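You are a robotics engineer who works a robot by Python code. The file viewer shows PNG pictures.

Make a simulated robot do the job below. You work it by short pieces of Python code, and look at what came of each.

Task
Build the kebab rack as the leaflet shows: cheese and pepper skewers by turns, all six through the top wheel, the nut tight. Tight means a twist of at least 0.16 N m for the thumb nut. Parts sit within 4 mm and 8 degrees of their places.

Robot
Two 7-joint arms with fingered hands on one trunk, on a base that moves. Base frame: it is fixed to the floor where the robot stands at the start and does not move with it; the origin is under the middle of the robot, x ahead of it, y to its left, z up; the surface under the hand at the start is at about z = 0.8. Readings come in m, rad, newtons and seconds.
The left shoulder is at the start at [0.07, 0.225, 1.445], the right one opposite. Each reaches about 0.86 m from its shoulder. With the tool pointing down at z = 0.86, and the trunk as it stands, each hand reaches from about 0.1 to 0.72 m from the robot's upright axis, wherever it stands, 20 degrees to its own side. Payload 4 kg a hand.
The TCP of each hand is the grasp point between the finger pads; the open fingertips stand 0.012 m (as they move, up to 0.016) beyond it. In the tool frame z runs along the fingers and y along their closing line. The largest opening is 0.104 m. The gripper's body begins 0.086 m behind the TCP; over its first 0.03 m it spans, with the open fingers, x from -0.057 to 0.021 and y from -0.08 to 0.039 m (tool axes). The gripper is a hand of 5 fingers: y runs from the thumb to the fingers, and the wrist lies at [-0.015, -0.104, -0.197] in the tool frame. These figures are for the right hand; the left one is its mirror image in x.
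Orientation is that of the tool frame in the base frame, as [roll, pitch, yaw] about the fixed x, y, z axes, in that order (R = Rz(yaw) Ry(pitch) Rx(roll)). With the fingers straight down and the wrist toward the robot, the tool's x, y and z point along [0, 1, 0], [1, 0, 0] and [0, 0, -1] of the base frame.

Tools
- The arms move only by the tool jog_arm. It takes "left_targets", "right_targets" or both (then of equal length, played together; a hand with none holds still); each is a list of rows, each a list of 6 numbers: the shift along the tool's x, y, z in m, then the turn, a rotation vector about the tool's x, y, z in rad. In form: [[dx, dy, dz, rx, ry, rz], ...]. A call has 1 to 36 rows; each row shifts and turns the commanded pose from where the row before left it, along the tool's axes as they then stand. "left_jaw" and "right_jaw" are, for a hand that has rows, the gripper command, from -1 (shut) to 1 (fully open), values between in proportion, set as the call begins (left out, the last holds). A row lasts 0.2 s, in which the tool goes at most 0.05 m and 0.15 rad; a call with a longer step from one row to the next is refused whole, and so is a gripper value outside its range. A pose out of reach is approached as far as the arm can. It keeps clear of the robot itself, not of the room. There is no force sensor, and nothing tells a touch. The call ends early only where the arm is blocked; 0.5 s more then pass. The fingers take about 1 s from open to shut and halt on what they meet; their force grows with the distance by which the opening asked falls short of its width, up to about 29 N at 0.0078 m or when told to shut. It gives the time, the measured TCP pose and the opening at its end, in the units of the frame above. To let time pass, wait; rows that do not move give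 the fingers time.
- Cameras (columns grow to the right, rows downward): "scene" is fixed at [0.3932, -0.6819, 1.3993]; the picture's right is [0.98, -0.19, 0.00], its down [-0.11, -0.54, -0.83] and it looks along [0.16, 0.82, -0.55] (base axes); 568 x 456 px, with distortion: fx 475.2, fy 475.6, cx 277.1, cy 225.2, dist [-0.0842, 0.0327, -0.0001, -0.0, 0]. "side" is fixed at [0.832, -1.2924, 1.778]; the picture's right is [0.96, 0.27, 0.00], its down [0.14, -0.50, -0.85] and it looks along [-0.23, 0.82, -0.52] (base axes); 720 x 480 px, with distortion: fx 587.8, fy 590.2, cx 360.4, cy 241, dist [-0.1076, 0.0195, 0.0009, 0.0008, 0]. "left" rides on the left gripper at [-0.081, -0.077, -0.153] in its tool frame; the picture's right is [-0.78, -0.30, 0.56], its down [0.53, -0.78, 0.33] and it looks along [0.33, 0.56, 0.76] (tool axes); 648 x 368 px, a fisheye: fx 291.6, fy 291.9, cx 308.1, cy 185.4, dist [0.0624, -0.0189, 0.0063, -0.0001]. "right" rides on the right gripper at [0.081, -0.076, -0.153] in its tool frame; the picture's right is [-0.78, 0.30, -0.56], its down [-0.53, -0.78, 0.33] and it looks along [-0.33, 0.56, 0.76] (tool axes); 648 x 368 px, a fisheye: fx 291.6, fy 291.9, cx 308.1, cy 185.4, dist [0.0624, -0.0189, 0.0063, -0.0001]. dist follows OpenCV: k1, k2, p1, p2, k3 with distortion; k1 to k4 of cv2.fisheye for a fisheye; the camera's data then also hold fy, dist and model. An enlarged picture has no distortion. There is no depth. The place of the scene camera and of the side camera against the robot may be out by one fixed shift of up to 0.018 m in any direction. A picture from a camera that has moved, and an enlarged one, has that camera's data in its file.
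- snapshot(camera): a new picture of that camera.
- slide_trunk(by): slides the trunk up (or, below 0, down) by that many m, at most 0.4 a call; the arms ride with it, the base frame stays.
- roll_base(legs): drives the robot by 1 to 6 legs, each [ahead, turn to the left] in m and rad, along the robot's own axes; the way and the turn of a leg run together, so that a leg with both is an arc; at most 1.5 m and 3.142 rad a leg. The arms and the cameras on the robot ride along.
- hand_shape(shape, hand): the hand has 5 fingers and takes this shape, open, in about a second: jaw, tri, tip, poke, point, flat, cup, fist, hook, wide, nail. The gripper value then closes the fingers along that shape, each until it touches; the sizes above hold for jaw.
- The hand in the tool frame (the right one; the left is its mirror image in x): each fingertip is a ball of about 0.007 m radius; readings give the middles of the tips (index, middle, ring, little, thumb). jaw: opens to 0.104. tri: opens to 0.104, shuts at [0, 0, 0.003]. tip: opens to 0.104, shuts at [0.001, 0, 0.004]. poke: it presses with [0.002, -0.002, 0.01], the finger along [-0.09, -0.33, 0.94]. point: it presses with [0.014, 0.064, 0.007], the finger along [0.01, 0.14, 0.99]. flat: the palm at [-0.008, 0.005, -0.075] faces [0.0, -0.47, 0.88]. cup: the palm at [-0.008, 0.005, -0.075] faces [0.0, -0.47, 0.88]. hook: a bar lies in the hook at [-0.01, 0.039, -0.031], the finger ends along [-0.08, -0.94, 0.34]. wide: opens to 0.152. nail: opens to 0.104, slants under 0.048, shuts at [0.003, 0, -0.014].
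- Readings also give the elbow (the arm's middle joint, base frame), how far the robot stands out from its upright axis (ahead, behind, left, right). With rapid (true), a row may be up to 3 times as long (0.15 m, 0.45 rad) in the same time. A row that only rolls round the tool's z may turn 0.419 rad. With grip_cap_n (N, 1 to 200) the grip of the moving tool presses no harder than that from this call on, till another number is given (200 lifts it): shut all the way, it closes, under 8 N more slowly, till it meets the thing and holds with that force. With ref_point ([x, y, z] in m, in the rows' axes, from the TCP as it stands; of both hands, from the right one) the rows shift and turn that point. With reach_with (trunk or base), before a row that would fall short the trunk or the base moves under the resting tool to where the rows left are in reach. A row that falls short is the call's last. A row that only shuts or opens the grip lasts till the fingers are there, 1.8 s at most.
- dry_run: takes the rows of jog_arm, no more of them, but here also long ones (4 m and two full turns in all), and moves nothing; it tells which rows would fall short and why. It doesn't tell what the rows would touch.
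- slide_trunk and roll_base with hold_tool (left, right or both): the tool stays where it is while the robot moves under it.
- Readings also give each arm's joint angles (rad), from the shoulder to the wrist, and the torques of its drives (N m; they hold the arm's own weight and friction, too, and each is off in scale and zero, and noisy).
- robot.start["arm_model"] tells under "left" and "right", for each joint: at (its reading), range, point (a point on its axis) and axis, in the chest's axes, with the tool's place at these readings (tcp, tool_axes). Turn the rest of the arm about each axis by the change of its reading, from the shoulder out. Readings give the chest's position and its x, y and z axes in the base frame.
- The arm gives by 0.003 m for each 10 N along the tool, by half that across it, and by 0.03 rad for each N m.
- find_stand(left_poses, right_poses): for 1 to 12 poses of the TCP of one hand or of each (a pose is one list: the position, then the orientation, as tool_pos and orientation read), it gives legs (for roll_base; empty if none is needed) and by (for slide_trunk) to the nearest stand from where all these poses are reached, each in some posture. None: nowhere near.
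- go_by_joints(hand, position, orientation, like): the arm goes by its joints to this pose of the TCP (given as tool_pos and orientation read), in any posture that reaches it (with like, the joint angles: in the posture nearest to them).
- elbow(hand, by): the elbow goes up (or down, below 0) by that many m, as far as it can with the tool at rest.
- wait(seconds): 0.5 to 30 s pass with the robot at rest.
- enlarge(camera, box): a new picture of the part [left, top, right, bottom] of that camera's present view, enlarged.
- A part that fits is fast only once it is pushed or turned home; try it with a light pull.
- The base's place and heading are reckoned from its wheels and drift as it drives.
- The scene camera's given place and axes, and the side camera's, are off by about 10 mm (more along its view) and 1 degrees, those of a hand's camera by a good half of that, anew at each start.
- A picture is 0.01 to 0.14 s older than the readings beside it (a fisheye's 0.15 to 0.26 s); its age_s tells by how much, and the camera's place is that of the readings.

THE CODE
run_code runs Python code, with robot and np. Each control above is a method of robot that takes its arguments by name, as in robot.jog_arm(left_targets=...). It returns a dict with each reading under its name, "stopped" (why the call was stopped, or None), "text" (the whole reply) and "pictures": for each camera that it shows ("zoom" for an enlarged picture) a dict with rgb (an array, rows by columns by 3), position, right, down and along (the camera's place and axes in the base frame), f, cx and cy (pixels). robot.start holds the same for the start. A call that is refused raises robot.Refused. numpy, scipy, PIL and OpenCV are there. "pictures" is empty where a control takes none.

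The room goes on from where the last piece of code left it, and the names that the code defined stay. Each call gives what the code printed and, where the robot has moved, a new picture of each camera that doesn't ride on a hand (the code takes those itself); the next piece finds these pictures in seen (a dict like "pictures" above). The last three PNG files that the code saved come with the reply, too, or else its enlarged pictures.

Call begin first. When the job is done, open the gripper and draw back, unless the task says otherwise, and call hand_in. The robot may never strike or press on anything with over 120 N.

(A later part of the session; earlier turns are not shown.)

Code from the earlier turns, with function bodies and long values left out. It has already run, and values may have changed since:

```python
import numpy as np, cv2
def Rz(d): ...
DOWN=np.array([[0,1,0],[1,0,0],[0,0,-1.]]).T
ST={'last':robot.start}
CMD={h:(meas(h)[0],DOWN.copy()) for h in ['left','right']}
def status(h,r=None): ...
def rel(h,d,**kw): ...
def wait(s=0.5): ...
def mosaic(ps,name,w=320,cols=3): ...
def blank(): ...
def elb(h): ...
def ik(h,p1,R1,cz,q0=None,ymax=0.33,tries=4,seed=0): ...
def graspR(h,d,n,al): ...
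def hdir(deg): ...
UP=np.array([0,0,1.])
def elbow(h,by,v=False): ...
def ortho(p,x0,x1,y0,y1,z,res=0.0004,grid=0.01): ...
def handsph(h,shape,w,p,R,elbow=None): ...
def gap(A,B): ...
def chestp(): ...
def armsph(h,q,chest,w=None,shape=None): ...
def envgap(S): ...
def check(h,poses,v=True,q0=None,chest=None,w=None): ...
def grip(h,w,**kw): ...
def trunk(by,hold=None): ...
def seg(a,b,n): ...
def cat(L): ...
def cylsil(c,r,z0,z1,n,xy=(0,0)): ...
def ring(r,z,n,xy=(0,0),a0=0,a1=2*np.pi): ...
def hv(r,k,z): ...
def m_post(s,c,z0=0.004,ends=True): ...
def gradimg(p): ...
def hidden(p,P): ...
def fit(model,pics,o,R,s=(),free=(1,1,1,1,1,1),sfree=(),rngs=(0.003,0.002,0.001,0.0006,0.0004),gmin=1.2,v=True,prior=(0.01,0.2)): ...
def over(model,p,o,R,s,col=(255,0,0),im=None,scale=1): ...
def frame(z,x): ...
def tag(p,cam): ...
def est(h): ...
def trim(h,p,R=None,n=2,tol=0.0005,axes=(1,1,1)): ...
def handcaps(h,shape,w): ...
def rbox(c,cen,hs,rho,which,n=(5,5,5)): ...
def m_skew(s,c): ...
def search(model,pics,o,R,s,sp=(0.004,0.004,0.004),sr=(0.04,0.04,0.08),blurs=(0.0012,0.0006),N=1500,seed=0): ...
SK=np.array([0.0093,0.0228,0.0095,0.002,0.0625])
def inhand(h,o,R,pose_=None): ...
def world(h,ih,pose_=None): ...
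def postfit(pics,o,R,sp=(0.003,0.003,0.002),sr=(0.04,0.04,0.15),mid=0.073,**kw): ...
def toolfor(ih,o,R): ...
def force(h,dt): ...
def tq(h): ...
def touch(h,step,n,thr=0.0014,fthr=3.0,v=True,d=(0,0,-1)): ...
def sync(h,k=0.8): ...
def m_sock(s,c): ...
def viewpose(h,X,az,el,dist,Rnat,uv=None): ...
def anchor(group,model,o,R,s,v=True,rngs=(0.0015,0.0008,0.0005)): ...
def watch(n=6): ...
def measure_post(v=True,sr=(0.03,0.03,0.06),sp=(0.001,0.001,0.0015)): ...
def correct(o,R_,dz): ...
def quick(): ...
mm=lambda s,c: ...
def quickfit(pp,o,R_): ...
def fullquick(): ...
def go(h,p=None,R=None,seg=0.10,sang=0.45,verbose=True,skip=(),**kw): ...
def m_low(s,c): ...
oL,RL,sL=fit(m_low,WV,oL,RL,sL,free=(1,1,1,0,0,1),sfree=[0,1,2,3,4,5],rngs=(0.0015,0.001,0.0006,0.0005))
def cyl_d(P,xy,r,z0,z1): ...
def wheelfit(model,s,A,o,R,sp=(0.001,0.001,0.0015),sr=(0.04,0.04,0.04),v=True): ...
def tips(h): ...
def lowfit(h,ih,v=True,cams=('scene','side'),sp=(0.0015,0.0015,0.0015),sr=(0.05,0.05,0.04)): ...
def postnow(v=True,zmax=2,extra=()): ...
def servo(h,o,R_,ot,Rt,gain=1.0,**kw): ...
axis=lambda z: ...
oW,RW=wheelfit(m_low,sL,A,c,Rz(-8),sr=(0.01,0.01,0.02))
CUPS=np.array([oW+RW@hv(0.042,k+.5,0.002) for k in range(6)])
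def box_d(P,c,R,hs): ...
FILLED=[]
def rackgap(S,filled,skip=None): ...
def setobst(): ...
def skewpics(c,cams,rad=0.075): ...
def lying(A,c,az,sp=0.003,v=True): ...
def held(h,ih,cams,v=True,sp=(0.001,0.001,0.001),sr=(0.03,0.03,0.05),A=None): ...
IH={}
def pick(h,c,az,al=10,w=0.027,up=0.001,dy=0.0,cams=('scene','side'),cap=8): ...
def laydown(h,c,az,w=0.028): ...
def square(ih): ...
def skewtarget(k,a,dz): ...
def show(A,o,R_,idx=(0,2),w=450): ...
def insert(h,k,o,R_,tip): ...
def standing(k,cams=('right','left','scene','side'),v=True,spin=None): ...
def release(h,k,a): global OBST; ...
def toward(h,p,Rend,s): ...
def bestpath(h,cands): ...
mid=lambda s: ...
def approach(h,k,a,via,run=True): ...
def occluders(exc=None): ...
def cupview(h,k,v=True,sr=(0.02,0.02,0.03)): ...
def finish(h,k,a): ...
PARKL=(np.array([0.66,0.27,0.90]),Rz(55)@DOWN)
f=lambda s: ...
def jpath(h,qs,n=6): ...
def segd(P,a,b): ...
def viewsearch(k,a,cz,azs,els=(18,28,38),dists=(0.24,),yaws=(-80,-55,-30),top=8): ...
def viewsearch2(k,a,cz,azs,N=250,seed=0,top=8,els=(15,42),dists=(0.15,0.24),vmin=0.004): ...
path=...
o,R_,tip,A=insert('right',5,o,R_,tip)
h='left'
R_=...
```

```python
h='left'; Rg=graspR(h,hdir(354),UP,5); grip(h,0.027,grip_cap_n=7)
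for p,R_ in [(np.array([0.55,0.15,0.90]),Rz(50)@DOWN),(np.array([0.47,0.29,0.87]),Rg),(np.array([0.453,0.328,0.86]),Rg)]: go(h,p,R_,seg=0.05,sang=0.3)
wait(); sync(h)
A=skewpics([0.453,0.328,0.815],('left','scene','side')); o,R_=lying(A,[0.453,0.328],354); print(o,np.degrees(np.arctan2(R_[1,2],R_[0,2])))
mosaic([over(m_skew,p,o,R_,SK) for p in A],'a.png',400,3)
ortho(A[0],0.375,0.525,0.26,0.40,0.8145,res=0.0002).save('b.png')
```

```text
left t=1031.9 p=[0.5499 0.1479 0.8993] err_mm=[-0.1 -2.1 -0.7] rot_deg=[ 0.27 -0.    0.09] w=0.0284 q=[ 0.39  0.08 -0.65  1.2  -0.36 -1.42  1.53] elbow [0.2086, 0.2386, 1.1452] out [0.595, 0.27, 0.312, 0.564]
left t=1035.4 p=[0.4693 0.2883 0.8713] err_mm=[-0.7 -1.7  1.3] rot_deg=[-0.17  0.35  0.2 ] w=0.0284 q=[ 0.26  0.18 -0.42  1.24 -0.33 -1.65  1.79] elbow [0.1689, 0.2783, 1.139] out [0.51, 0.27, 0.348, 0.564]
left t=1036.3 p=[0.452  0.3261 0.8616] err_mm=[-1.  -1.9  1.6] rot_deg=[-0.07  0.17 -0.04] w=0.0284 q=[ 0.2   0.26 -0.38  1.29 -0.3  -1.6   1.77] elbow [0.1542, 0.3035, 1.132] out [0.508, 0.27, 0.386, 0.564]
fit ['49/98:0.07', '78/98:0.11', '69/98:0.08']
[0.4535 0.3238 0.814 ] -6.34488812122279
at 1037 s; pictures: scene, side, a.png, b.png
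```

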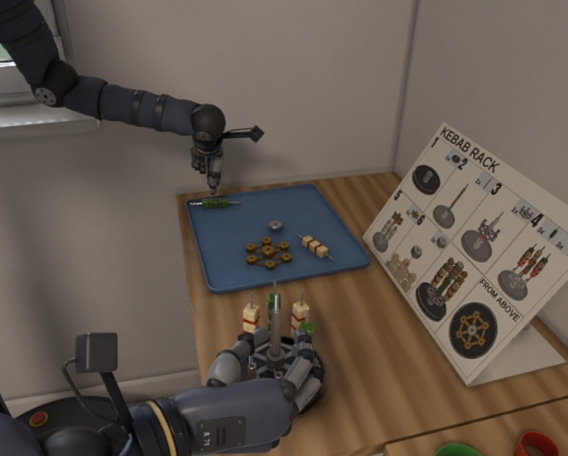

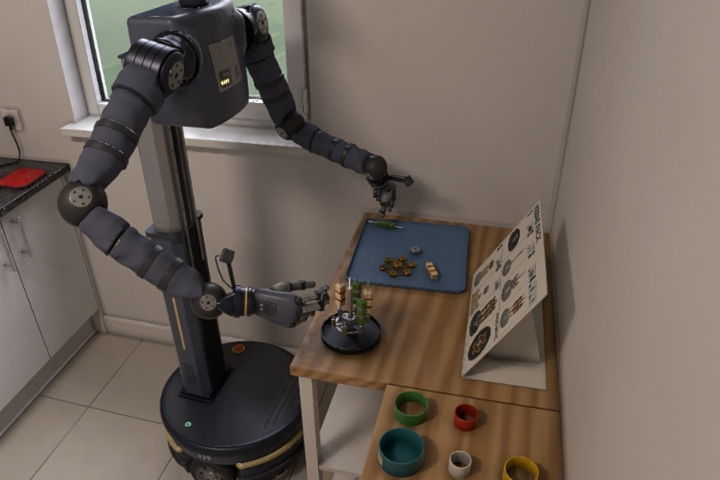

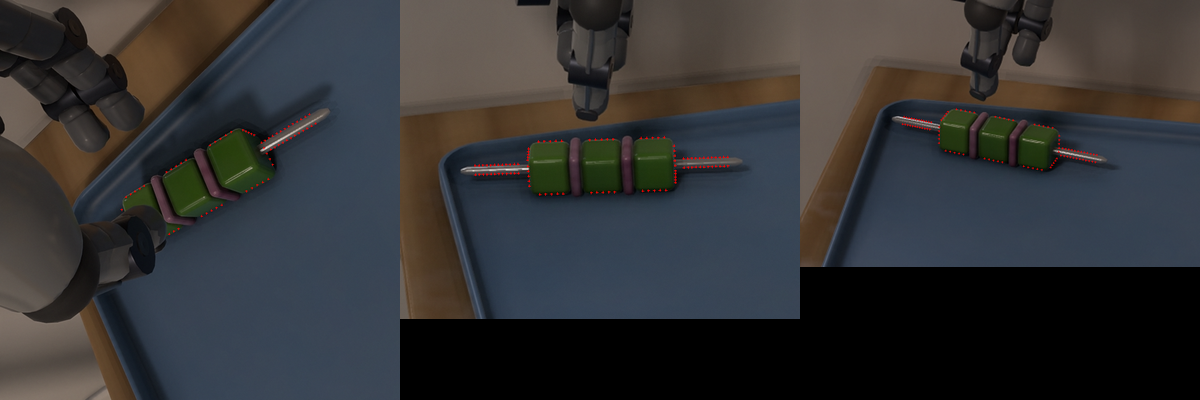

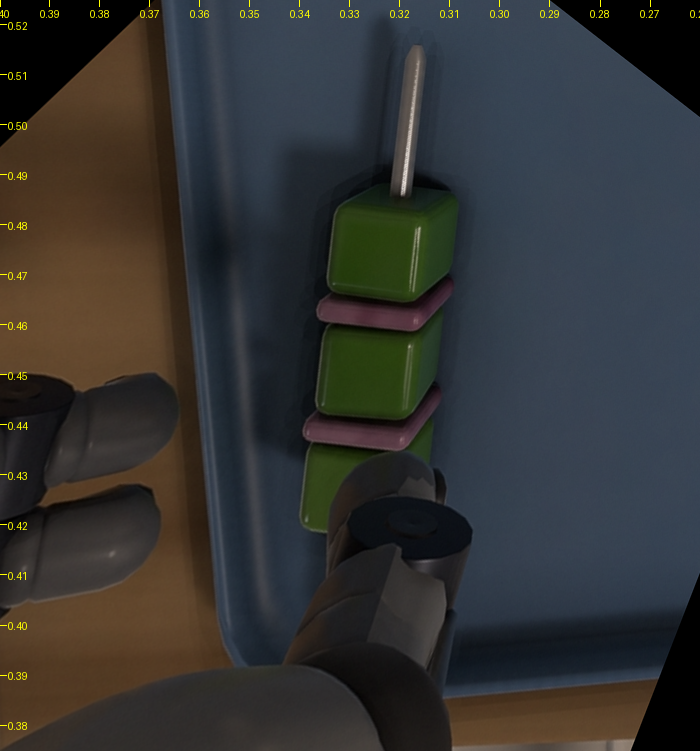

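```python
pick('left',[0.4535,0.3238],353.7,al=5,up=0.002)
```

```text
left t=1037.7 p=[0.4532 0.3225 0.8583] err_mm=[-0.3 -1.3 -1.4] rot_deg=[-0.01  0.16  0.25] w=0.0284 q=[ 0.21  0.25 -0.39  1.27 -0.31 -1.6   1.77] elbow [0.1547, 0.2973, 1.1338] out [0.508, 0.27, 0.383, 0.564]
fit ['49/98:0.06', '75/98:0.14', '70/98:0.10']
skewer [0.4536 0.3232 0.8144] -6.4
trim left left over mm [-0.4  0.  -0. ]
down [ 0.8  1.3 -0.8] F [ 0.3  0.6 -0.4]
[ -8.   14.9   3.7   8.8  13.8   4.   -0.1 -16.7   3.1]
[ -8.   14.9   3.7   8.8  13.8   4.   -0.1 -16.7   3.1]
fit ['45/98:0.07', '65/98:0.11', '71/98:0.11']
held at [0.4528 0.3214 0.8353] in hand [-0.1 -0.7  4.2] axis [-0.995  0.009 -0.098] face [ 0.098  0.11  -0.989]
at 1048 s; pictures: scene, side, a.png
```

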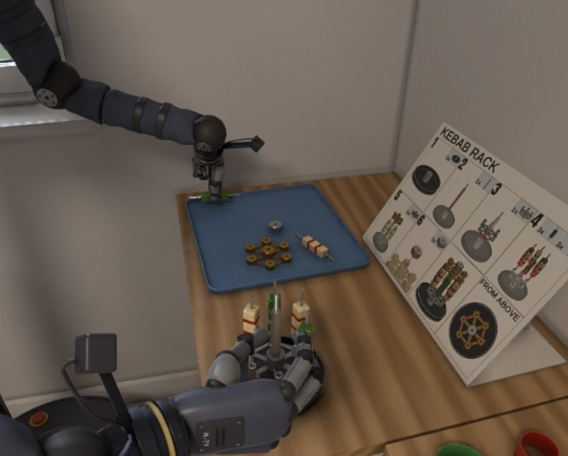

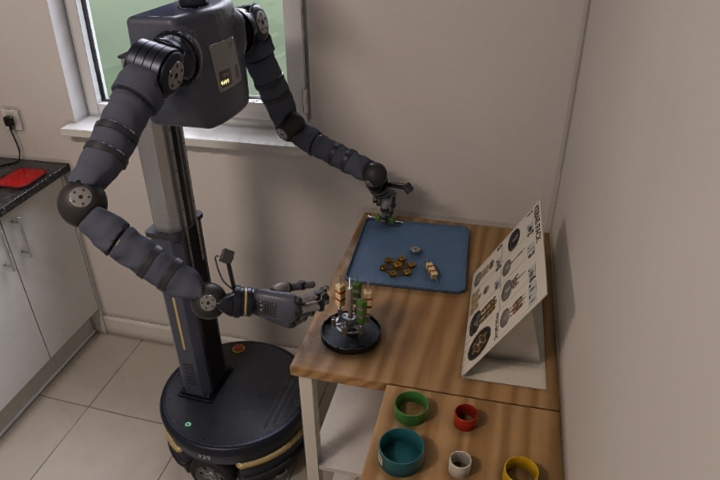

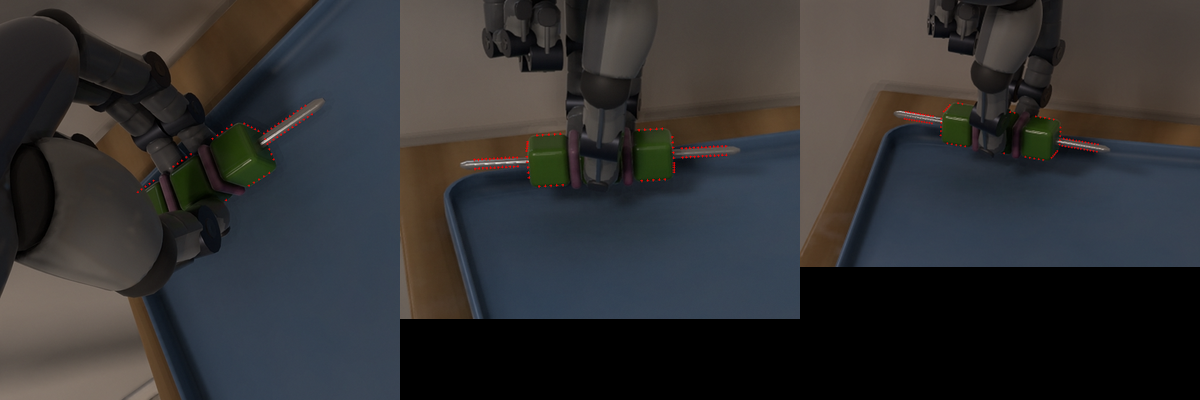

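```python
h='left'
rel(h,[0.005,-0.01,0.025],step=0.01,verbose=False)
p,R_=toolfor(IH[h],np.array([0.442,0.09,0.8142]),frame(hdir(288),UP))
toward(h,[0.46,0.2,0.865],R_,0.3)
go(h,p+[0,0,0.04],R_,seg=0.04,sang=0.25,step=0.02,ang=0.1)
wait(); sync(h)
laydown(h,[0.442,0.09],288)
wait()
A=skewpics([0.442,0.09,0.815],('left','scene','side')); o,R_=lying(A,[0.442,0.09],288); print(o,np.degrees(np.arctan2(R_[1,2],R_[0,2])))
mosaic([over(m_skew,p,o,R_,SK) for p in A],'a.png',400,3)
go(h,[0.52,0.13,0.98],Rz(35)@DOWN,seg=0.05)
go(h,[0.62,0.24,1.08],Rz(50)@DOWN,seg=0.05)
print(envgap(armsph('left',ST['last']['left_joint angles'],chestp()-[0,0,0.18])),envgap(armsph('right',ST['last']['right_joint angles'],chestp()-[0,0,0.18])))
```

```text
left t=1054.7 p=[0.4421 0.0901 0.8588] err_mm=[-0.2  0.3  0.3] rot_deg=[ 0.05  0.53 -0.05] w=0.0161 q=[ 0.17  0.22 -0.97  1.45 -0.5  -1.26  1.4 ] elbow [0.1364, 0.2797, 1.1255] out [0.508, 0.27, 0.359, 0.564]
touch True [-0.9 -0.1  1.5]
fit ['56/98:0.05', '62/98:0.14', '77/98:0.10']
[0.4411 0.0898 0.814 ] -70.8696438120899
left t=1066.5 p=[0.5187 0.13   0.9796] err_mm=[-1.3 -0.  -0.4] rot_deg=[ 0.04  0.14 -0.04] w=0.0285 q=[ 0.33  0.22 -0.72  1.64 -0.24 -1.58  1.28] elbow [0.1873, 0.2836, 1.143] out [0.569, 0.27, 0.356, 0.564]
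left t=1069.7 p=[0.6178 0.2406 1.0795] err_mm=[-2.2  0.6 -0.5] rot_deg=[-0.05  0.26 -0.26] w=0.0285 q=[ 0.61  0.26 -0.5   1.47 -0.12 -1.71  1.19] elbow [0.2691, 0.2996, 1.1938] out [0.663, 0.27, 0.374, 0.564]
{'wall': np.float64(0.05103284088954391), 'sill': np.float64(0.021332769378627464), 'table': np.float64(0.0872044356491059), 'leaf': np.float64(0.22199881462474547), 'obst': np.float64(0.30976043171488016)} {'wall': np.float64(0.5690431099138862), 'sill': np.float64(0.5697477230354315), 'table': np.float64(0.016899427861264645), 'leaf': 1, 'obst': np.float64(0.06534830735787456)}
at 1070 s; pictures: scene, side, a.png
```

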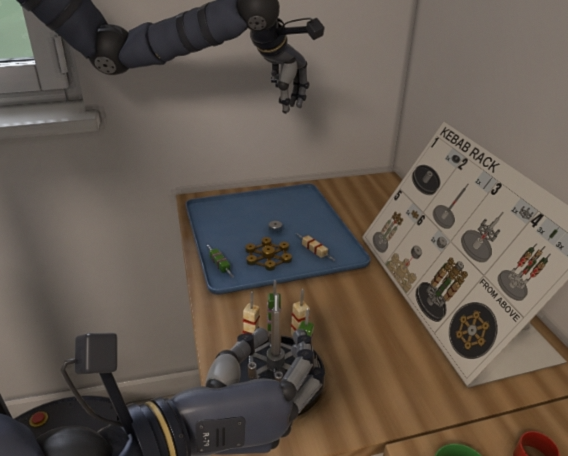

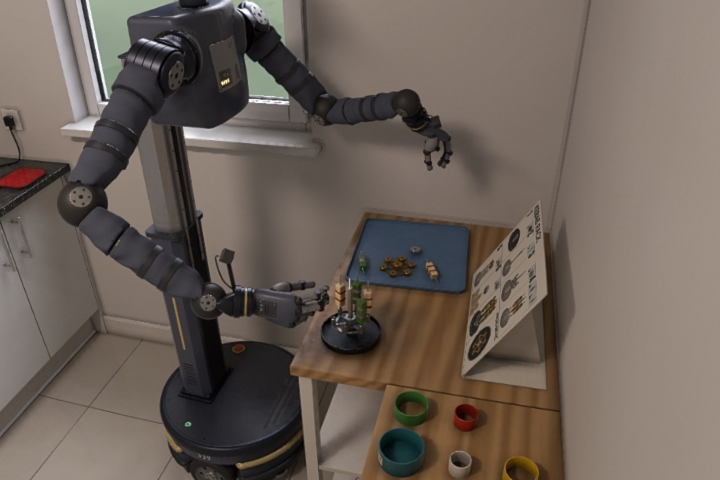

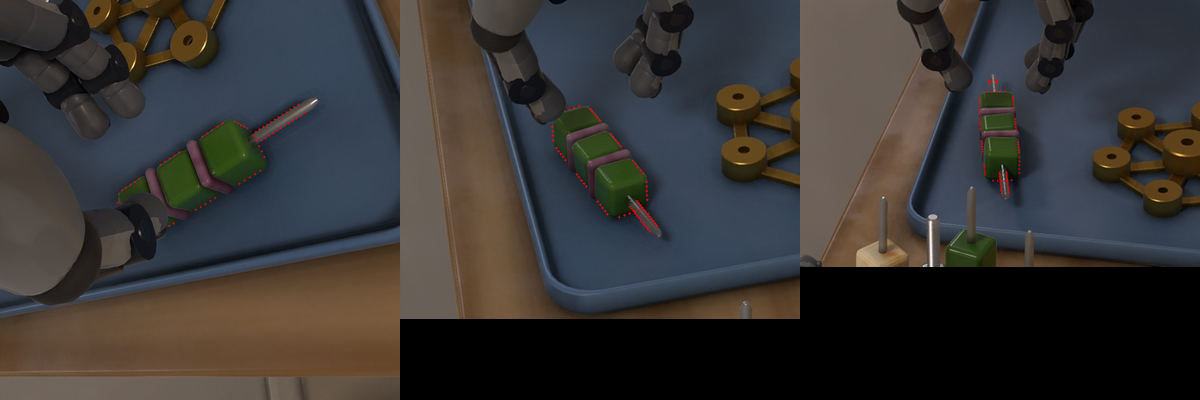

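```python
cz=1.275; dz=chestp()[2]-cz
RgC=graspR('right',hdir(116.5),UP,10); ok,qr,e,m=ik('right',np.array([0.6454,0.1016,0.86]),RgC,cz,q0=[1,-0.1,-1.4,0.8,0.4,-0.9,0.7],tries=1); print(ok,qr.round(2))
SR=armsph('right',qr,np.array([0,0,cz])); print(envgap(SR))
for P,yw in [([0.68,0.29,1.15],20),([0.68,0.29,1.2],20),([0.68,0.30,1.2],0),([0.66,0.31,1.25],20),([0.70,0.31,1.22],30)]:
    sh,G,q,tr=check('left',[(np.array(P),Rz(yw)@DOWN)]); S=armsph('left',q,np.array([0,0,cz])); print('   ->',{k:int(v*1000) for k,v in envgap(S).items()},gap(S,SR).round(3))
ok,q1,e,m=ik('right',np.array([0.42,-0.3,1.10]),Rz(40)@DOWN,chestp()[2],q0=[0.3,1.0,-0.9,1.9,0.8,-0.8,0.5],tries=1); print(ok,q1.round(2))
pth=jpath('right',[q1]); check('right',pth); print(np.array([p for p,R in pth])[::2].round(3).tolist()); blank()
```

```text
True [ 1.07 -0.12 -1.41  0.85  0.52 -0.94  0.66]
{'wall': np.float64(0.2384398904362354), 'sill': np.float64(0.35330010474825185), 'table': np.float64(0.04717966836418725), 'leaf': np.float64(0.09561036011486049), 'obst': np.float64(0.10943349665395151)}
sim left: short 0.0 margin [1.78 0.67 2.07 1.04 2.6  0.32 1.85] q [ 0.78  0.42 -0.44  1.39  0.26 -1.45  0.63] elbow [0.297 0.353 1.241] {'wall': 0, 'sill': 116, 'table': 272, 'leaf': 1000, 'obst': 401, 'arm': 313}
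   -> {'wall': 0, 'sill': 27, 'table': 169, 'leaf': 1000, 'obst': 389} 0.092
sim left: short 0.0 margin [1.78 0.67 2.07 1.02 2.58 0.31 1.85] q [ 0.86  0.42 -0.41  1.42  0.28 -1.56  0.6 ] elbow [0.312 0.352 1.259] {'wall': 0, 'sill': 117, 'table': 275, 'leaf': 1000, 'obst': 403, 'arm': 313}
   -> {'wall': 0, 'sill': 46, 'table': 219, 'leaf': 1000, 'obst': 412} 0.122
sim left: short 0.0 margin [1.77 0.68 2.07 0.98 2.31 0.31 1.85] q [ 0.85  0.51 -0.39  1.4   0.55 -1.43  0.25] elbow [0.301 0.38  1.266] {'wall': -27, 'sill': 115, 'table': 272, 'leaf': 1000, 'obst': 400, 'arm': 313}
   -> {'wall': -27, 'sill': 40, 'table': 219, 'leaf': 1000, 'obst': 430} 0.13
sim left: short 0.0 margin [1.78 0.67 2.07 0.94 2.53 0.3  1.84] q [ 0.89  0.47 -0.36  1.52  0.33 -1.69  0.56] elbow [0.313 0.368 1.272] {'wall': -15, 'sill': 116, 'table': 276, 'leaf': 1000, 'obst': 404, 'arm': 313}
   -> {'wall': -15, 'sill': 52, 'table': 238, 'leaf': 1000, 'obst': 450} 0.162
sim left: short 0.0 margin [1.78 0.67 2.07 1.04 2.68 0.3  1.84] q [ 0.95  0.38 -0.41  1.29  0.18 -1.6   0.69] elbow [0.332 0.34  1.279] {'wall': 13, 'sill': 118, 'table': 275, 'leaf': 1000, 'obst': 404, 'arm': 313}
   -> {'wall': 13, 'sill': 73, 'table': 239, 'leaf': 1000, 'obst': 446} 0.153
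True [ 0.34  1.41 -0.76  2.11  1.24 -0.66 -0.04]
sim right: short 0.0 margin [0.9  1.12 0.5  0.41 1.62 1.48 1.05] q [ 1.55  1.44 -2.07  2.11  1.24 -0.49  0.06] elbow [ 0.129 -0.55   1.434] {'wall': 569, 'sill': 654, 'table': 202, 'leaf': 367, 'obst': 123, 'arm': 313}
[[0.488, -0.355, 1.049], [0.515, -0.343, 1.065], [0.527, -0.331, 1.076], [0.522, -0.318, 1.082], [0.501, -0.308, 1.087], [0.466, -0.302, 1.092], [0.42, -0.3, 1.1]]
at 1070 s; pictures: a.png
```

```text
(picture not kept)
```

```python
go('left',[0.71,0.28,1.23],Rz(30)@DOWN,seg=0.04,sang=0.2)
h='right'
for p,R_ in pth[1::2]+[pth[-1]]: go(h,p,R_,verbose=False)
print(status(h),elb(h))
elbow(h,-0.1,True)
go(h,[0.42,-0.15,1.1],Rz(30)@DOWN); go(h,[0.46,-0.03,1.08],RgC)
print(envgap(armsph('left',ST['last']['left_joint angles'],chestp()-[0,0,dz])),envgap(armsph('right',ST['last']['right_joint angles'],chestp()-[0,0,dz])))
blank()
```

```text
left t=1074.0 p=[0.7112 0.282  1.2294] err_mm=[ 1.2  2.  -0.6] rot_deg=[0.12 0.03 0.21] w=0.0285 q=[ 0.99  0.31 -0.42  1.24  0.13 -1.62  0.7 ] elbow [0.3435, 0.3163, 1.2869] out [0.762, 0.27, 0.389, 0.564]
right t=1081.0 p=[ 0.4179 -0.3003  1.0998] err_mm=[-2.1 -0.3 -0.2] rot_deg=[-0.15 -0.17  0.29] w=0.0239 q=[ 1.52  1.44 -2.05  2.11  1.23 -0.48  0.07] elbow [0.1299, -0.549, 1.4347] out [0.762, 0.27, 0.389, 0.62]
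right t=1083.8 p=[ 0.418  -0.3005  1.0998] err_mm=[-2.  -0.5 -0.2] rot_deg=[-0.11 -0.14  0.29] w=0.0239 q=[-0.04  1.26 -0.28  2.11  1.22 -0.82 -0.14] elbow [0.0847, -0.5373, 1.338] out [0.762, 0.27, 0.393, 0.615] None
right t=1086.0 p=[ 0.4185 -0.1497  1.1027] err_mm=[-1.5  0.3  2.7] rot_deg=[0.08 0.09 0.03] w=0.0239 q=[ 0.24  0.75 -0.58  2.28  0.57 -1.31  0.38] elbow [0.146, -0.4435, 1.2093] out [0.762, 0.27, 0.393, 0.519]
right t=1088.3 p=[ 0.4588 -0.0282  1.0809] err_mm=[-1.2  1.8  0.9] rot_deg=[-0.14 -0.3   0.19] w=0.0239 q=[ 0.43  0.3  -0.91  2.04  0.09 -1.54  0.47] elbow [0.2157, -0.3108, 1.1601] out [0.762, 0.27, 0.393, 0.381]
{'wall': np.float64(0.033238947462373436), 'sill': np.float64(0.09263033610098853), 'table': np.float64(0.24809557981092328), 'leaf': 1, 'obst': np.float64(0.43356243752738854)} {'wall': np.float64(0.361884773457973), 'sill': np.float64(0.33477774597928384), 'table': np.float64(0.09907783795539721), 'leaf': np.float64(0.2871257387674945), 'obst': np.float64(0.10523264126520984)}
at 1088 s; pictures: scene, side, a.png
```

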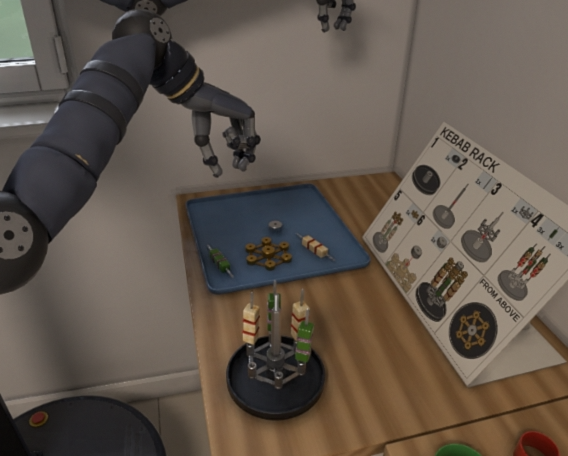

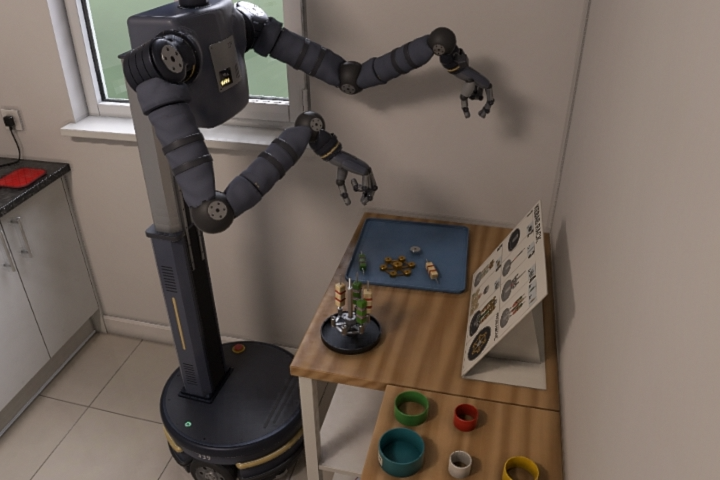

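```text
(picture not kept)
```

```python
trunk(1.275-chestp()[2])
h='right'
sh,G,q,tr=check(h,[(np.array([0.56,0.04,0.89]),RgC),(np.array([0.6454,0.1016,0.86]),RgC),(np.array([0.6454,0.1016,0.818]),RgC)])
assert sh<0.002 and G['obst']>0.03
go(h,[0.56,0.04,0.89],RgC)
pick(h,[0.6454,0.1016],116.5,al=10)
```

```text
chest [-0.0012, 0.0, 1.2752] None
left t=1090.9 p=[0.7103 0.2813 1.0587] err_mm=[ 0.3  1.3 -0.6] rot_deg=[0.05 0.14 0.21] w=0.0285 q=[ 1.    0.32 -0.44  1.24  0.15 -1.62  0.71] elbow [0.3441, 0.3194, 1.121] out [0.762, 0.27, 0.392, 0.38]
right t=1090.9 p=[ 0.4581 -0.0285  0.9108] err_mm=[-1.9  1.5  1.5] rot_deg=[-0.04 -0.24  0.25] w=0.0239 q=[ 0.43  0.3  -0.9   2.04  0.09 -1.54  0.47] elbow [0.2185, -0.3064, 0.9865] out [0.762, 0.27, 0.392, 0.38]
sim right: short 0.0 margin [1.6  0.15 1.66 0.51 2.73 0.48 2.54] q [ 0.84 -0.25 -0.91  0.68  0.11 -0.88  0.4 ] elbow [ 0.313 -0.128  1.073] {'wall': 238, 'sill': 325, 'table': 5, 'leaf': 72, 'obst': 87, 'arm': 139}
right t=1093.1 p=[0.5572 0.0418 0.8897] err_mm=[-2.8  1.8 -0.3] rot_deg=[-0.06 -0.19  0.24] w=0.0239 q=[ 0.62  0.06 -0.9   1.53  0.1  -1.35  0.41] elbow [0.2698, -0.2268, 1.0125] out [0.763, 0.27, 0.393, 0.308]
right t=1095.1 p=[0.6422 0.1045 0.8628] err_mm=[-3.2  2.9  3.1] rot_deg=[-0.16 -0.25  0.24] w=0.0250 q=[ 0.94 -0.15 -1.14  0.87  0.31 -1.01  0.52] elbow [0.3355, -0.1563, 1.0911] out [0.762, 0.27, 0.393, 0.308]
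fit ['21/98:0.38', '79/98:0.11', '78/98:0.11']
skewer [0.6456 0.1019 0.814 ] 116.5
trim right left over mm [-0.8  0.3 -0.3]
down [-0.8  0.4 -0. ] F [-0.5  1.3  0. ]
[ 10.   13.9   5.3  -8.6  14.6   4.3   0.2 -16.1   2.3]
[  9.3  13.3   4.7  -8.6  14.6   4.3   0.2 -16.1   2.3]
fit ['48/98:0.06', '53/98:0.07', '56/98:0.15']
held at [0.6445 0.0999 0.834 ] in hand [ 0.3 -1.3  4.7] axis [ 0.983 -0.052 -0.176] face [-0.171  0.088 -0.981]
at 1105 s; pictures: scene, side, a.png
```

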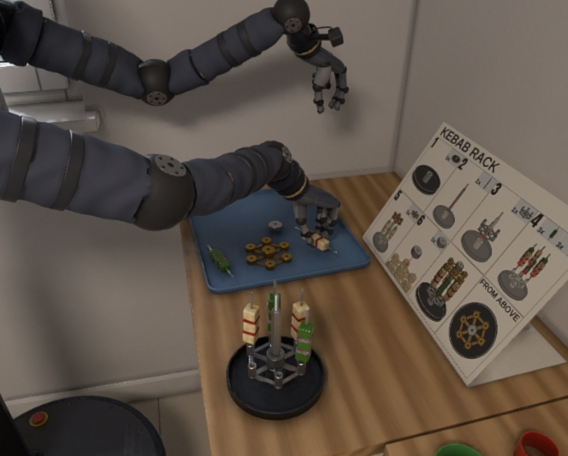

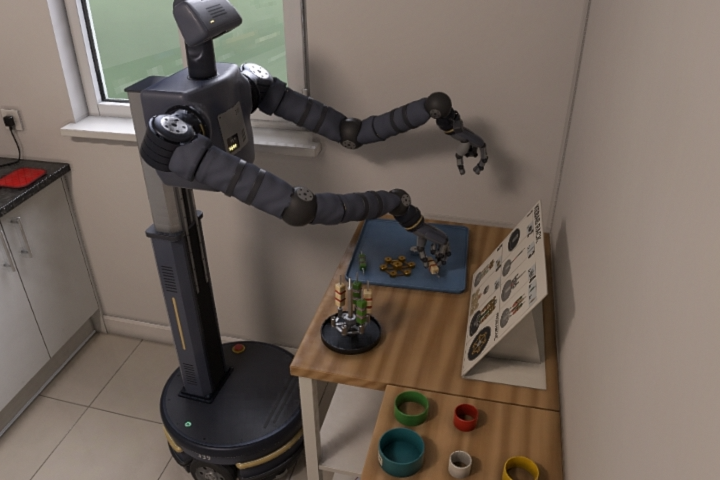

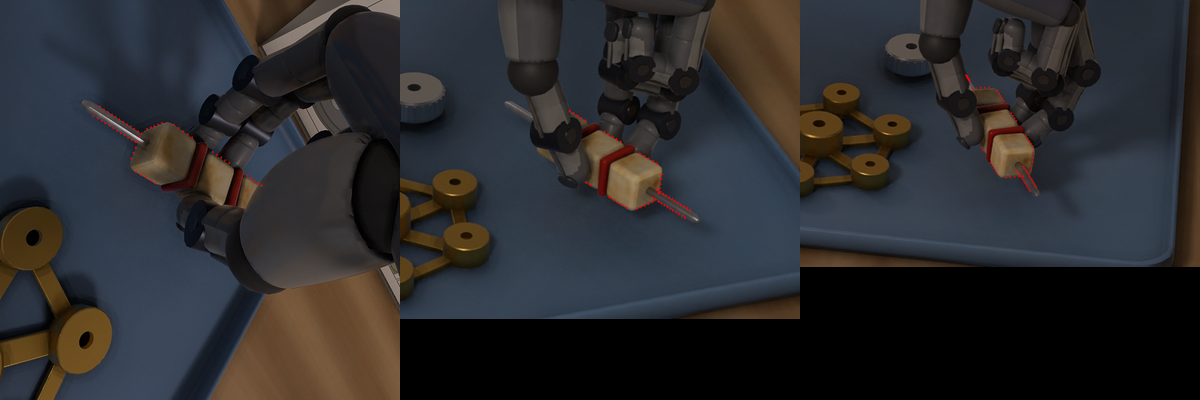

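```python
h='right'; k=4; a=264.5
IH[h]=square(IH[h])
p,R_=toolfor(IH[h],*skewtarget(k,a,-0.022)); print(a,p.round(3),[rackgap(handsph(h,'tri',w,p,R_),FILLED) for w in (0.016,0.025)])
rel(h,[-0.01,-0.005,0.03],step=0.01,verbose=False)
for via in ([([0.5,0.0,0.92],0.0),([0.38,-0.08,0.94],0.3),([0.365,-0.2,0.94],0.6),([0.40,-0.33,0.94],0.9)],
            [([0.5,0.0,0.92],0.2),([0.38,-0.08,0.94],0.5),([0.37,-0.2,0.94],0.8),([0.40,-0.33,0.94],1)]):
    approach(h,k,a,via,run=False)
V4=viewsearch2(4,a,1.275,(95,150),N=120,top=6,dists=(0.19,0.24))
blank()
```

```text
264.5 [ 0.494 -0.262  0.903] [{'post': 30.2, 'cups': 25.0, 'dish': 38.7, 's2': 46.6, 's0': 43.5, 's1': 66.0, 's5': 9.8}, {'post': 32.1, 'cups': 26.4, 'dish': 38.7, 's2': 45.2, 's0': 42.3, 's1': 66.5, 's5': 7.5}]
sim right: short 0.1 margin [0.56 0.35 1.08 0.12 2.29 0.64 0.45] q [ 0.09  0.98 -0.59  1.44 -0.23  0.64  2.51] elbow [ 0.104 -0.492  1.082] {'wall': 242, 'sill': 325, 'table': 60, 'leaf': 119, 'obst': 9, 'arm': 120}
sim right: short 0.0 margin [0.72 0.35 1.1  0.18 2.29 0.87 0.52] q [ 0.14  1.01 -0.69  1.44 -0.12  0.64  2.43] elbow [ 0.111 -0.498  1.091] {'wall': 242, 'sill': 344, 'table': 60, 'leaf': 119, 'obst': 9, 'arm': 121}
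right True [ 0.63  1.19 -1.4   1.51  0.52  0.65  2.02]
az 142 el 22 d 0.20 yaw -26 uv [514. 135.] vis 23 [ 0.52  -0.114  0.877] [ 0.37  0.12 -1.21  1.54 -0.94 -0.92  1.56] 0.52 {'wall': 103, 'sill': 60, 'table': 53, 'leaf': 230, 'obst': 38, 'arm': 123}
az 150 el 36 d 0.21 yaw -61 uv [540. 123.] vis 22 [ 0.527 -0.127  0.982] [ 0.57  0.03 -1.27  1.71 -0.67 -1.21  0.69] 0.43 {'wall': 119, 'sill': 87, 'table': 159, 'leaf': 287, 'obst': 42, 'arm': 111}
az 135 el 26 d 0.21 yaw -92 uv [549. 140.] vis 14 [ 0.54  -0.154  1.005] [ 0.61  0.19 -1.28  1.69 -0.87 -0.64  0.8 ] 0.59 {'wall': 82, 'sill': 45, 'table': 142, 'leaf': 289, 'obst': 42, 'arm': 103}
az 143 el 24 d 0.22 yaw -37 uv [516. 132.] vis 23 [ 0.513 -0.105  0.904] [ 0.37  0.15 -1.2   1.65 -0.89 -0.95  1.34] 0.55 {'wall': 92, 'sill': 49, 'table': 79, 'leaf': 252, 'obst': 40, 'arm': 124}
az 146 el 41 d 0.19 yaw 1 uv [557. 254.] vis 19 [ 0.523 -0.111  0.907] [ 0.57  0.04 -1.4   1.54 -0.74 -1.39  1.83] 0.44 {'wall': 119, 'sill': 83, 'table': 84, 'leaf': 243, 'obst': 35, 'arm': 120}
az 148 el 25 d 0.22 yaw -37 uv [536. 132.] vis 27 [ 0.5   -0.096  0.921] [ 0.33  0.1  -1.2   1.69 -0.99 -1.1   1.26] 0.50 {'wall': 107, 'sill': 64, 'table': 95, 'leaf': 272, 'obst': 47, 'arm': 133}
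at 1107 s; pictures: scene, side, a.png
```

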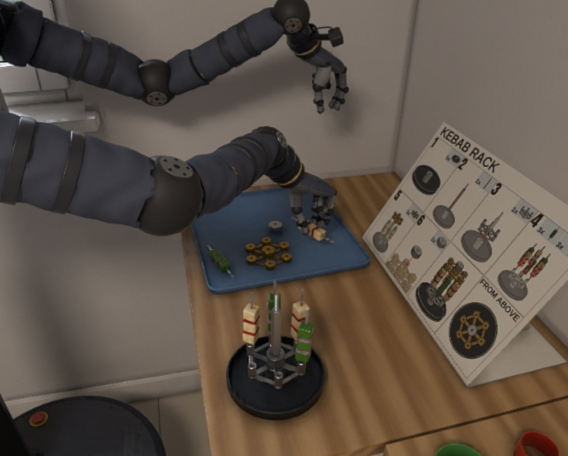

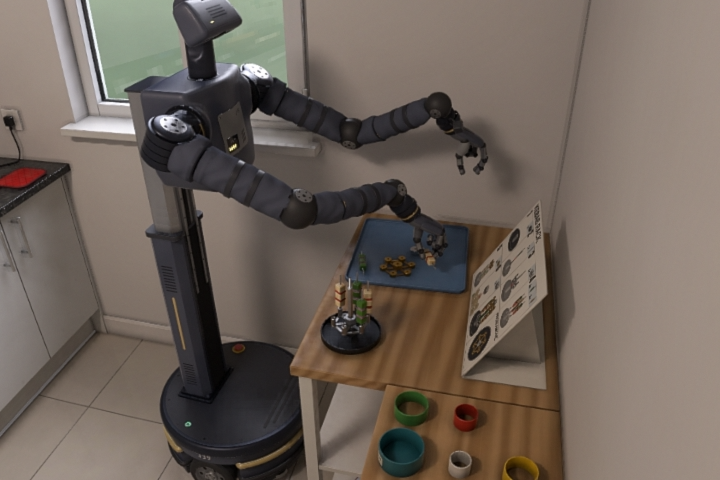

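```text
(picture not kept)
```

```python
approach('right',4,264.5,[([0.5,0.0,0.92],0.2),([0.38,-0.08,0.94],0.5),([0.37,-0.2,0.94],0.8),([0.40,-0.33,0.94],1)])
VP4=viewpose('left',CUPS[4]+[0,0,0.015],142,28,0.22,Rz(-40)@DOWN,(510,140)); print(VP4[0])
grip('left',0.012)
path=[(np.array([0.67,0.14,0.98]),Rz(15)@DOWN),(np.array([0.60,-0.0,0.93]),Rz(-25)@DOWN),(VP4[0]+[0.02,0.04,0.005],VP4[1]),VP4]
sh,G,q,tr=check('left',path)
for p,R_ in path: go('left',p,R_,seg=0.05,sang=0.3,verbose=False)
print(status('left'),elb('left')); wait()
o,R_,tip,A=cupview('right',4)
mosaic([over(m_low,A[i],oW,RW,sL,col=(0,255,0),im=over(m_skew,A[i],o,R_,SK)) for i in (0,2,4)],'a.png',450,3)
```

```text
sim right: short 0.0 margin [0.72 0.35 1.1  0.18 2.29 0.87 0.52] q [ 0.14  1.01 -0.69  1.44 -0.12  0.64  2.43] elbow [ 0.111 -0.498  1.091] {'wall': 242, 'sill': 344, 'table': 60, 'leaf': 119, 'obst': 9, 'arm': 121}
right t=1123.1 p=[ 0.4947 -0.2608  0.933 ] err_mm=[1.2 1.1 0.1] rot_deg=[-0.33 -0.49  0.18] w=0.0137 q=[ 0.13  1.07 -0.66  1.52 -0.1   0.59  2.45] elbow [0.1063, -0.5083, 1.1061] out [0.763, 0.27, 0.392, 0.581]
[ 0.517  -0.112   0.9188]
sim left: short 0.0 margin [1.31 0.4  1.68 0.74 2.07 0.39 2.16] q [ 0.16 -0.   -0.88  1.7  -0.79 -0.72  0.84] elbow [0.135 0.208 0.952] {'wall': 35, 'sill': 39, 'table': 100, 'leaf': 144, 'obst': 34, 'arm': 116}
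left t=1135.1 p=[ 0.5181 -0.1119  0.9196] err_mm=[1.1 0.1 0.8] rot_deg=[-0.12  0.05  0.04] w=0.0126 q=[ 0.2   0.02 -0.93  1.7  -0.78 -0.76  0.89] elbow [0.1474, 0.2164, 0.953] out [0.549, 0.27, 0.308, 0.581]
fit ['68/98:0.15', '41/98:0.06', '42/98:0.34', '42/98:0.11', '44/98:0.06']
tip-cup mm [-0.1 -0.8  7.9] lean deg [0.8 1.6] anchor [-0.1 -0.4  0. ]
at 1136 s; pictures: scene, side, a.png
```

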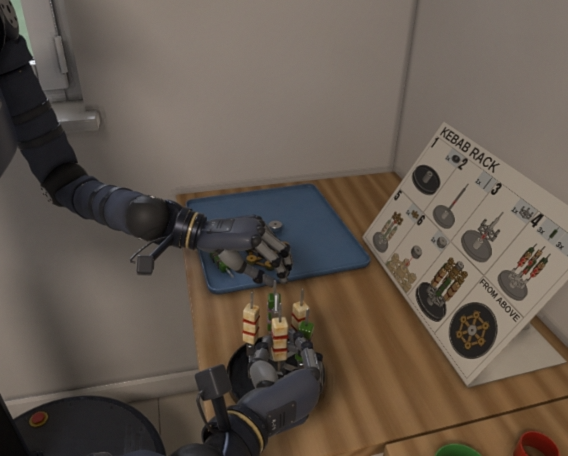

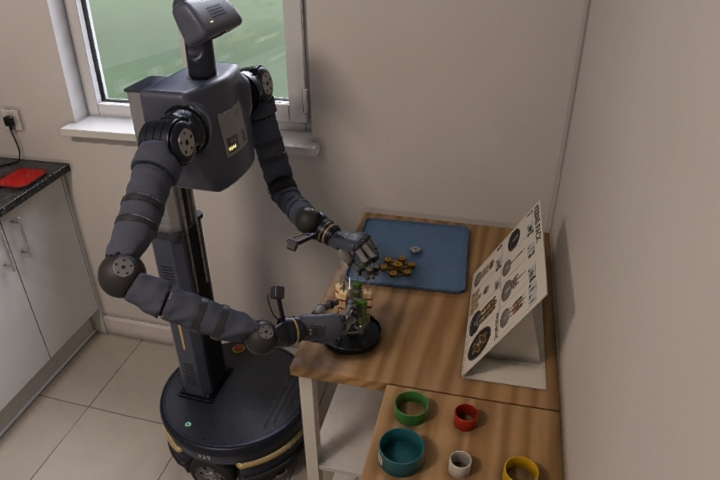

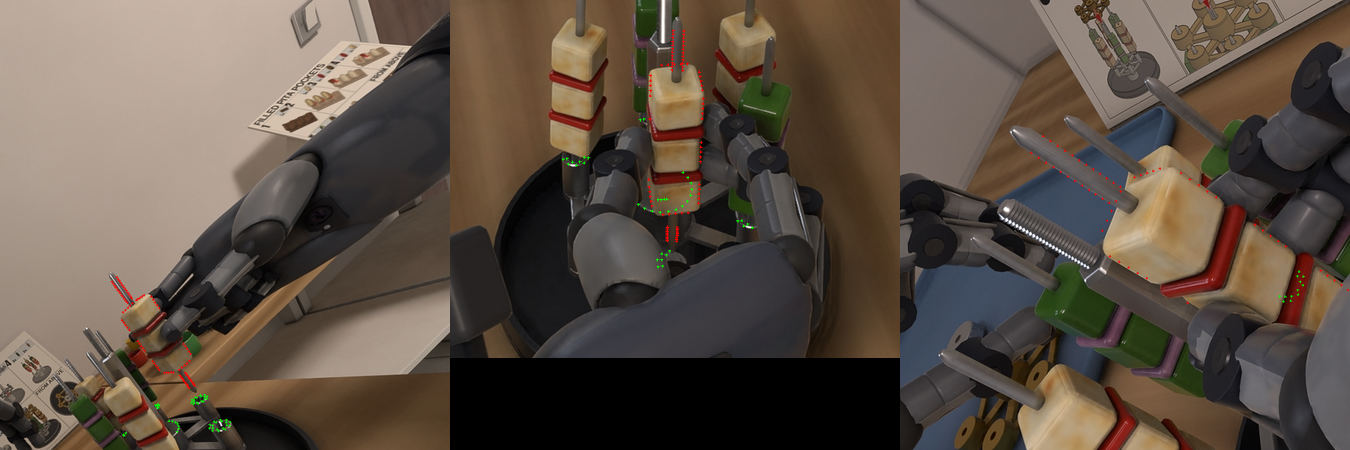

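```python
o,R_,tip,A=insert('right',4,o,R_,tip)
if tip[2]-CUPS[4][2]<-0.0185: release('right',4,264.5); print(FILLED,status('right'),elb('right'))
```

```text
tip-cup mm [-0.7  0.2  2.9] lean deg [0.2 0.4] anchor [-0.3 -0.6  0. ]
F [ 0.6  0.6 -0.3]
tip-cup mm [ 0.2 -0.3 -6.4] lean deg [ 0.7 -0.2] anchor [-0.2 -0.6  0.1]
p [ 0.4928 -0.2623  0.9111] lag -0.0 F [ 0.8 -0.8 -1.1] M [0.18 0.   0.37]
p [ 0.4932 -0.2622  0.9099] lag 0.8 F [ 1.4 -0.8 -1.4] M [ 0.19 -0.02  0.48]
p [ 0.4943 -0.2624  0.9068] lag -0.3 F [ 1.4 -0.5 -1.1] M [0.14 0.02 0.48]
p [ 0.4934 -0.2622  0.9065] lag 1.4 F [ 0.2 -0.8 -0.7] M [0.07 0.06 0.28]
p [ 0.493  -0.2614  0.9044] lag 1.3 F [ 1.6  0.7 -1. ] M [ 0.22 -0.05  0.3 ]
p [ 0.4928 -0.2635  0.9024] lag 1.3 F [1.3 0.3 2. ] M [ 0.11 -0.03  0.17]
True
fit ['57/98:0.18', '26/98:0.17', '53/98:0.11', '42/98:0.16', '47/98:0.09']
tip-cup mm [  0.7   0.3 -21.2] lean deg [-0.3 -0.4] anchor [-0.2 -0.7  0.2]
fit ['44/98:0.18', '61/98:0.10', '50/98:0.17', '17/98:0.44']
skewer 4: foot [  0.3   0.2 -20.8] top [ -0.8  -5.6 104. ] spin 4.5
[2, 0, 1, 5, 4] right t=1153.0 p=[ 0.4823 -0.3705  0.9296] err_mm=[-0.1  0.5 -0.4] rot_deg=[-0.1   0.06  0.13] w=0.0246 q=[ 0.12  1.11 -0.61  1.22 -0.08  0.94  2.48] elbow [0.105, -0.5158, 1.121] out [0.549, 0.27, 0.308, 0.618]
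at 1153 s; pictures: scene, side, a.png
```

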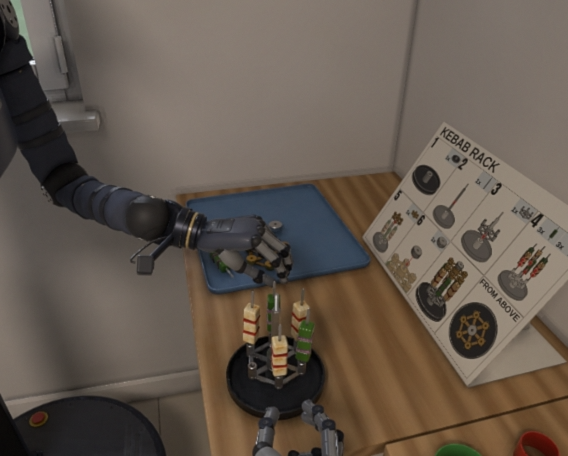

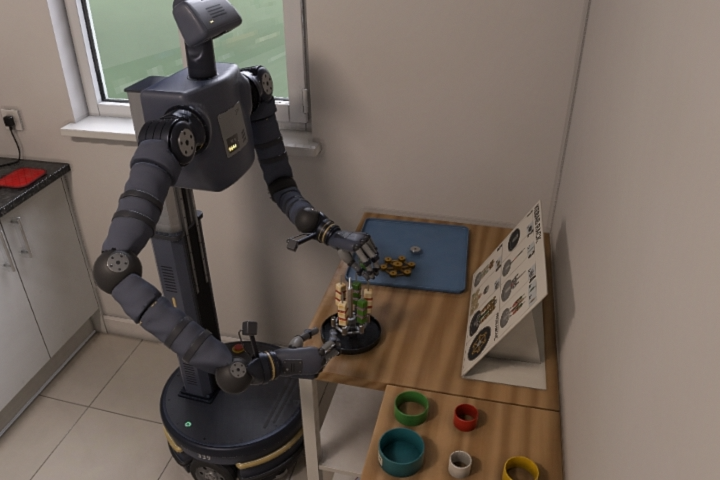

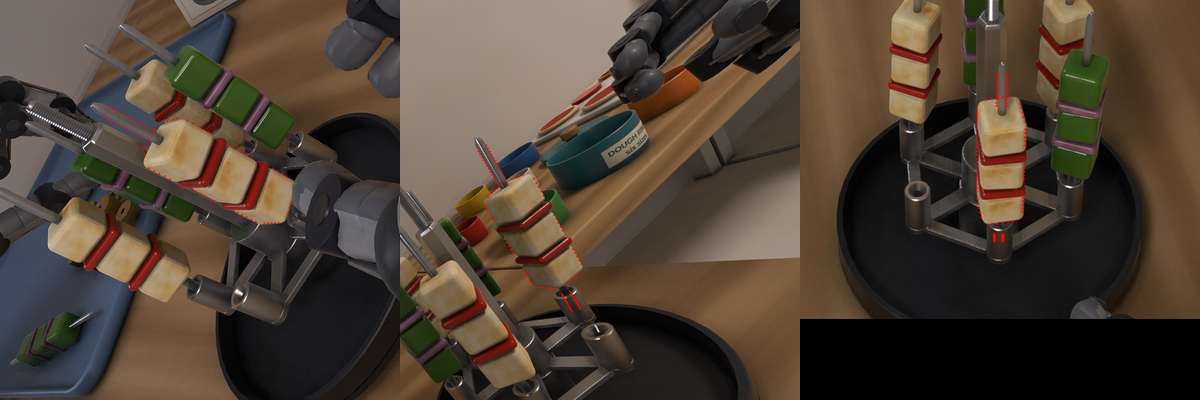

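```python
for p,R_ in path[::-1][1:3]: go('left',p,R_,seg=0.05,sang=0.3,verbose=False)
go('left',[0.66,0.15,0.90],Rz(40)@DOWN,seg=0.04,sang=0.25,verbose=False)
go('left',*PARKL,seg=0.04,sang=0.25)
trunk(0.055)
def unflip(P=[0.37,-0.28,0.98],R1=Rz(45)@DOWN,run=True):
    ok,q1,e,m=ik('right',np.array(P),R1,chestp()[2],q0=[0.0,1.3,-0.4,2.2,1.2,-0.7,0.0],tries=1)
    pth=jpath('right',[q1]); sh,G,q,tr=check('right',pth); print(q1.round(2),np.array([p for p,R in pth])[::2].round(3).tolist())
    if run and sh<0.002 and G['obst']>0.03 and G['table']>0.03:
        for p,R_ in pth[1::2]+[pth[-1]]: go('right',p,R_,verbose=False)
        print(status('right'),elb('right'))
    return pth
go('right',[0.43,-0.39,0.98],Rz(-20)@CMD['right'][1])
pth=unflip(run=False); blank()
```

```text
left t=1163.5 p=[0.6607 0.2715 0.8998] err_mm=[ 0.7  1.5 -0.2] rot_deg=[-0.1   0.21  0.07] w=0.0126 q=[ 0.74  0.24 -0.49  1.21 -0.12 -1.61  1.24] elbow [0.3018, 0.294, 1.0482] out [0.702, 0.27, 0.367, 0.618]
chest [-0.0001, -0.0004, 1.3281] None
left t=1164.7 p=[0.6614 0.2717 0.9536] err_mm=[ 1.4  1.7 -1.4] rot_deg=[-0.07  0.26  0.07] w=0.0126 q=[ 0.74  0.25 -0.51  1.21 -0.1  -1.6   1.25] elbow [0.301, 0.2943, 1.1011] out [0.702, 0.27, 0.371, 0.618]
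right t=1164.7 p=[ 0.4827 -0.3701  0.9847] err_mm=[ 0.3  0.9 -0.3] rot_deg=[-0.19  0.15  0.18] w=0.0246 q=[ 0.12  1.11 -0.6   1.22 -0.09  0.94  2.49] elbow [0.1038, -0.5138, 1.1742] out [0.702, 0.27, 0.371, 0.618]
right t=1165.8 p=[ 0.4307 -0.3902  0.9823] err_mm=[ 0.7 -0.2  2.3] rot_deg=[-0.36 -0.45  0.12] w=0.0246 q=[-0.55  1.14 -0.13  1.57  0.38  0.64  2.06] elbow [0.0141, -0.5223, 1.1997] out [0.701, 0.27, 0.372, 0.593]
sim right: short 0.0 margin [0.62 1.04 0.74 0.27 1.73 1.41 0.97] q [ 1.24  1.52 -1.82  2.24  1.14 -0.49  0.05] elbow [ 0.102 -0.554  1.314] {'wall': 569, 'sill': 596, 'table': 140, 'leaf': 328, 'obst': 23, 'arm': 313}
[ 0.28  1.51 -0.83  2.24  1.15 -0.55  0.  ] [[0.449, -0.375, 0.986], [0.472, -0.345, 0.989], [0.48, -0.318, 0.988], [0.472, -0.297, 0.984], [0.449, -0.284, 0.98], [0.414, -0.279, 0.978], [0.37, -0.28, 0.98]]
at 1166 s; pictures: scene, side, a.png
```

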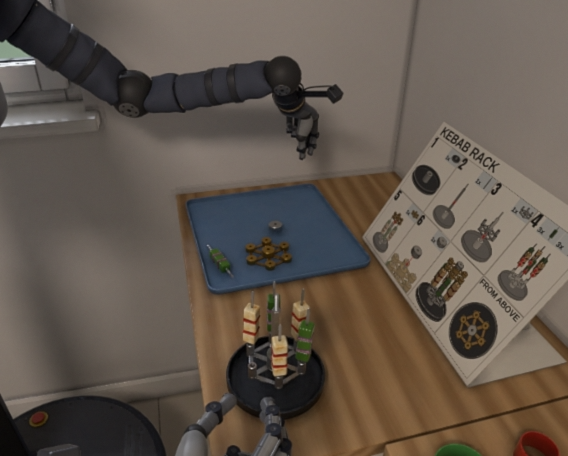

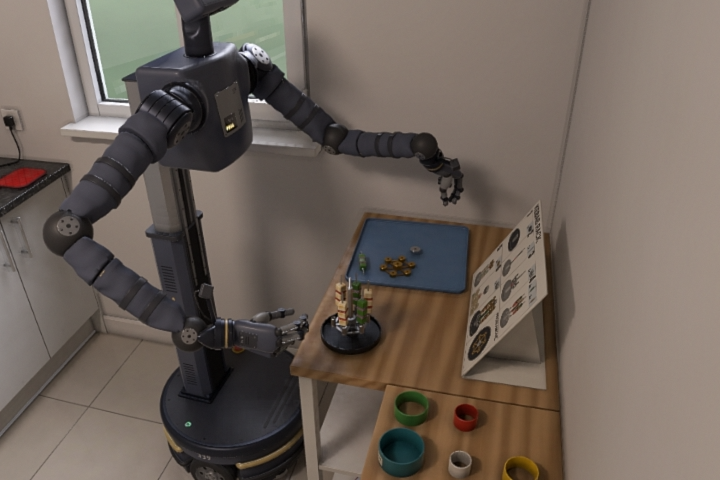

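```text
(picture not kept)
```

```python
h='right'
pth=unflip([0.36,-0.35,1.01],Rz(35)@DOWN)
assert np.linalg.norm(CMD[h][0]-[0.36,-0.35,1.01])<0.01
elbow(h,-0.08,True)
Rg=graspR(h,hdir(109),UP,10)
sh,G,q,tr=check(h,[(np.array([0.37,-0.2,0.96]),Rz(35)@DOWN),(np.array([0.39,-0.05,0.91]),Rg),(np.array([0.441,0.09,0.86]),Rg),(np.array([0.441,0.09,0.818]),Rg)])
assert sh<0.002 and G['obst']>0.025
go(h,[0.37,-0.2,0.96],Rz(35)@DOWN,verbose=False); go(h,[0.39,-0.05,0.91],Rg,verbose=False)
pick(h,[0.4411,0.0898],109.1,al=10)
```

```text
sim right: short 2.8 margin [0.02 1.09 1.82 0.27 1.52 1.31 0.98] q [-1.13  1.31  0.75  2.24  1.34 -0.7  -0.18] elbow [ 0.01  -0.547  1.286] {'wall': 569, 'sill': 596, 'table': 139, 'leaf': 421, 'obst': 107, 'arm': 313}
[-0.48  0.83  0.47  2.24  1.21 -1.25 -0.38] [[0.449, -0.395, 0.983], [0.473, -0.402, 0.982], [0.485, -0.407, 0.979], [0.484, -0.405, 0.977], [0.471, -0.397, 0.977], [0.448, -0.384, 0.981], [0.417, -0.369, 0.99], [0.38, -0.356, 1.003]]
Traceback (most recent call last):
  File "code134", line 3, in <module>
    assert np.linalg.norm(CMD[h][0]-[0.36,-0.35,1.01])<0.01
           ^^^^^^^^^^^^^^^^^^^^^^^^^^^^^^^^^^^^^^^^^^^^^^^^
AssertionError
at 1166 s; pictures: none, as the robot has not moved
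```

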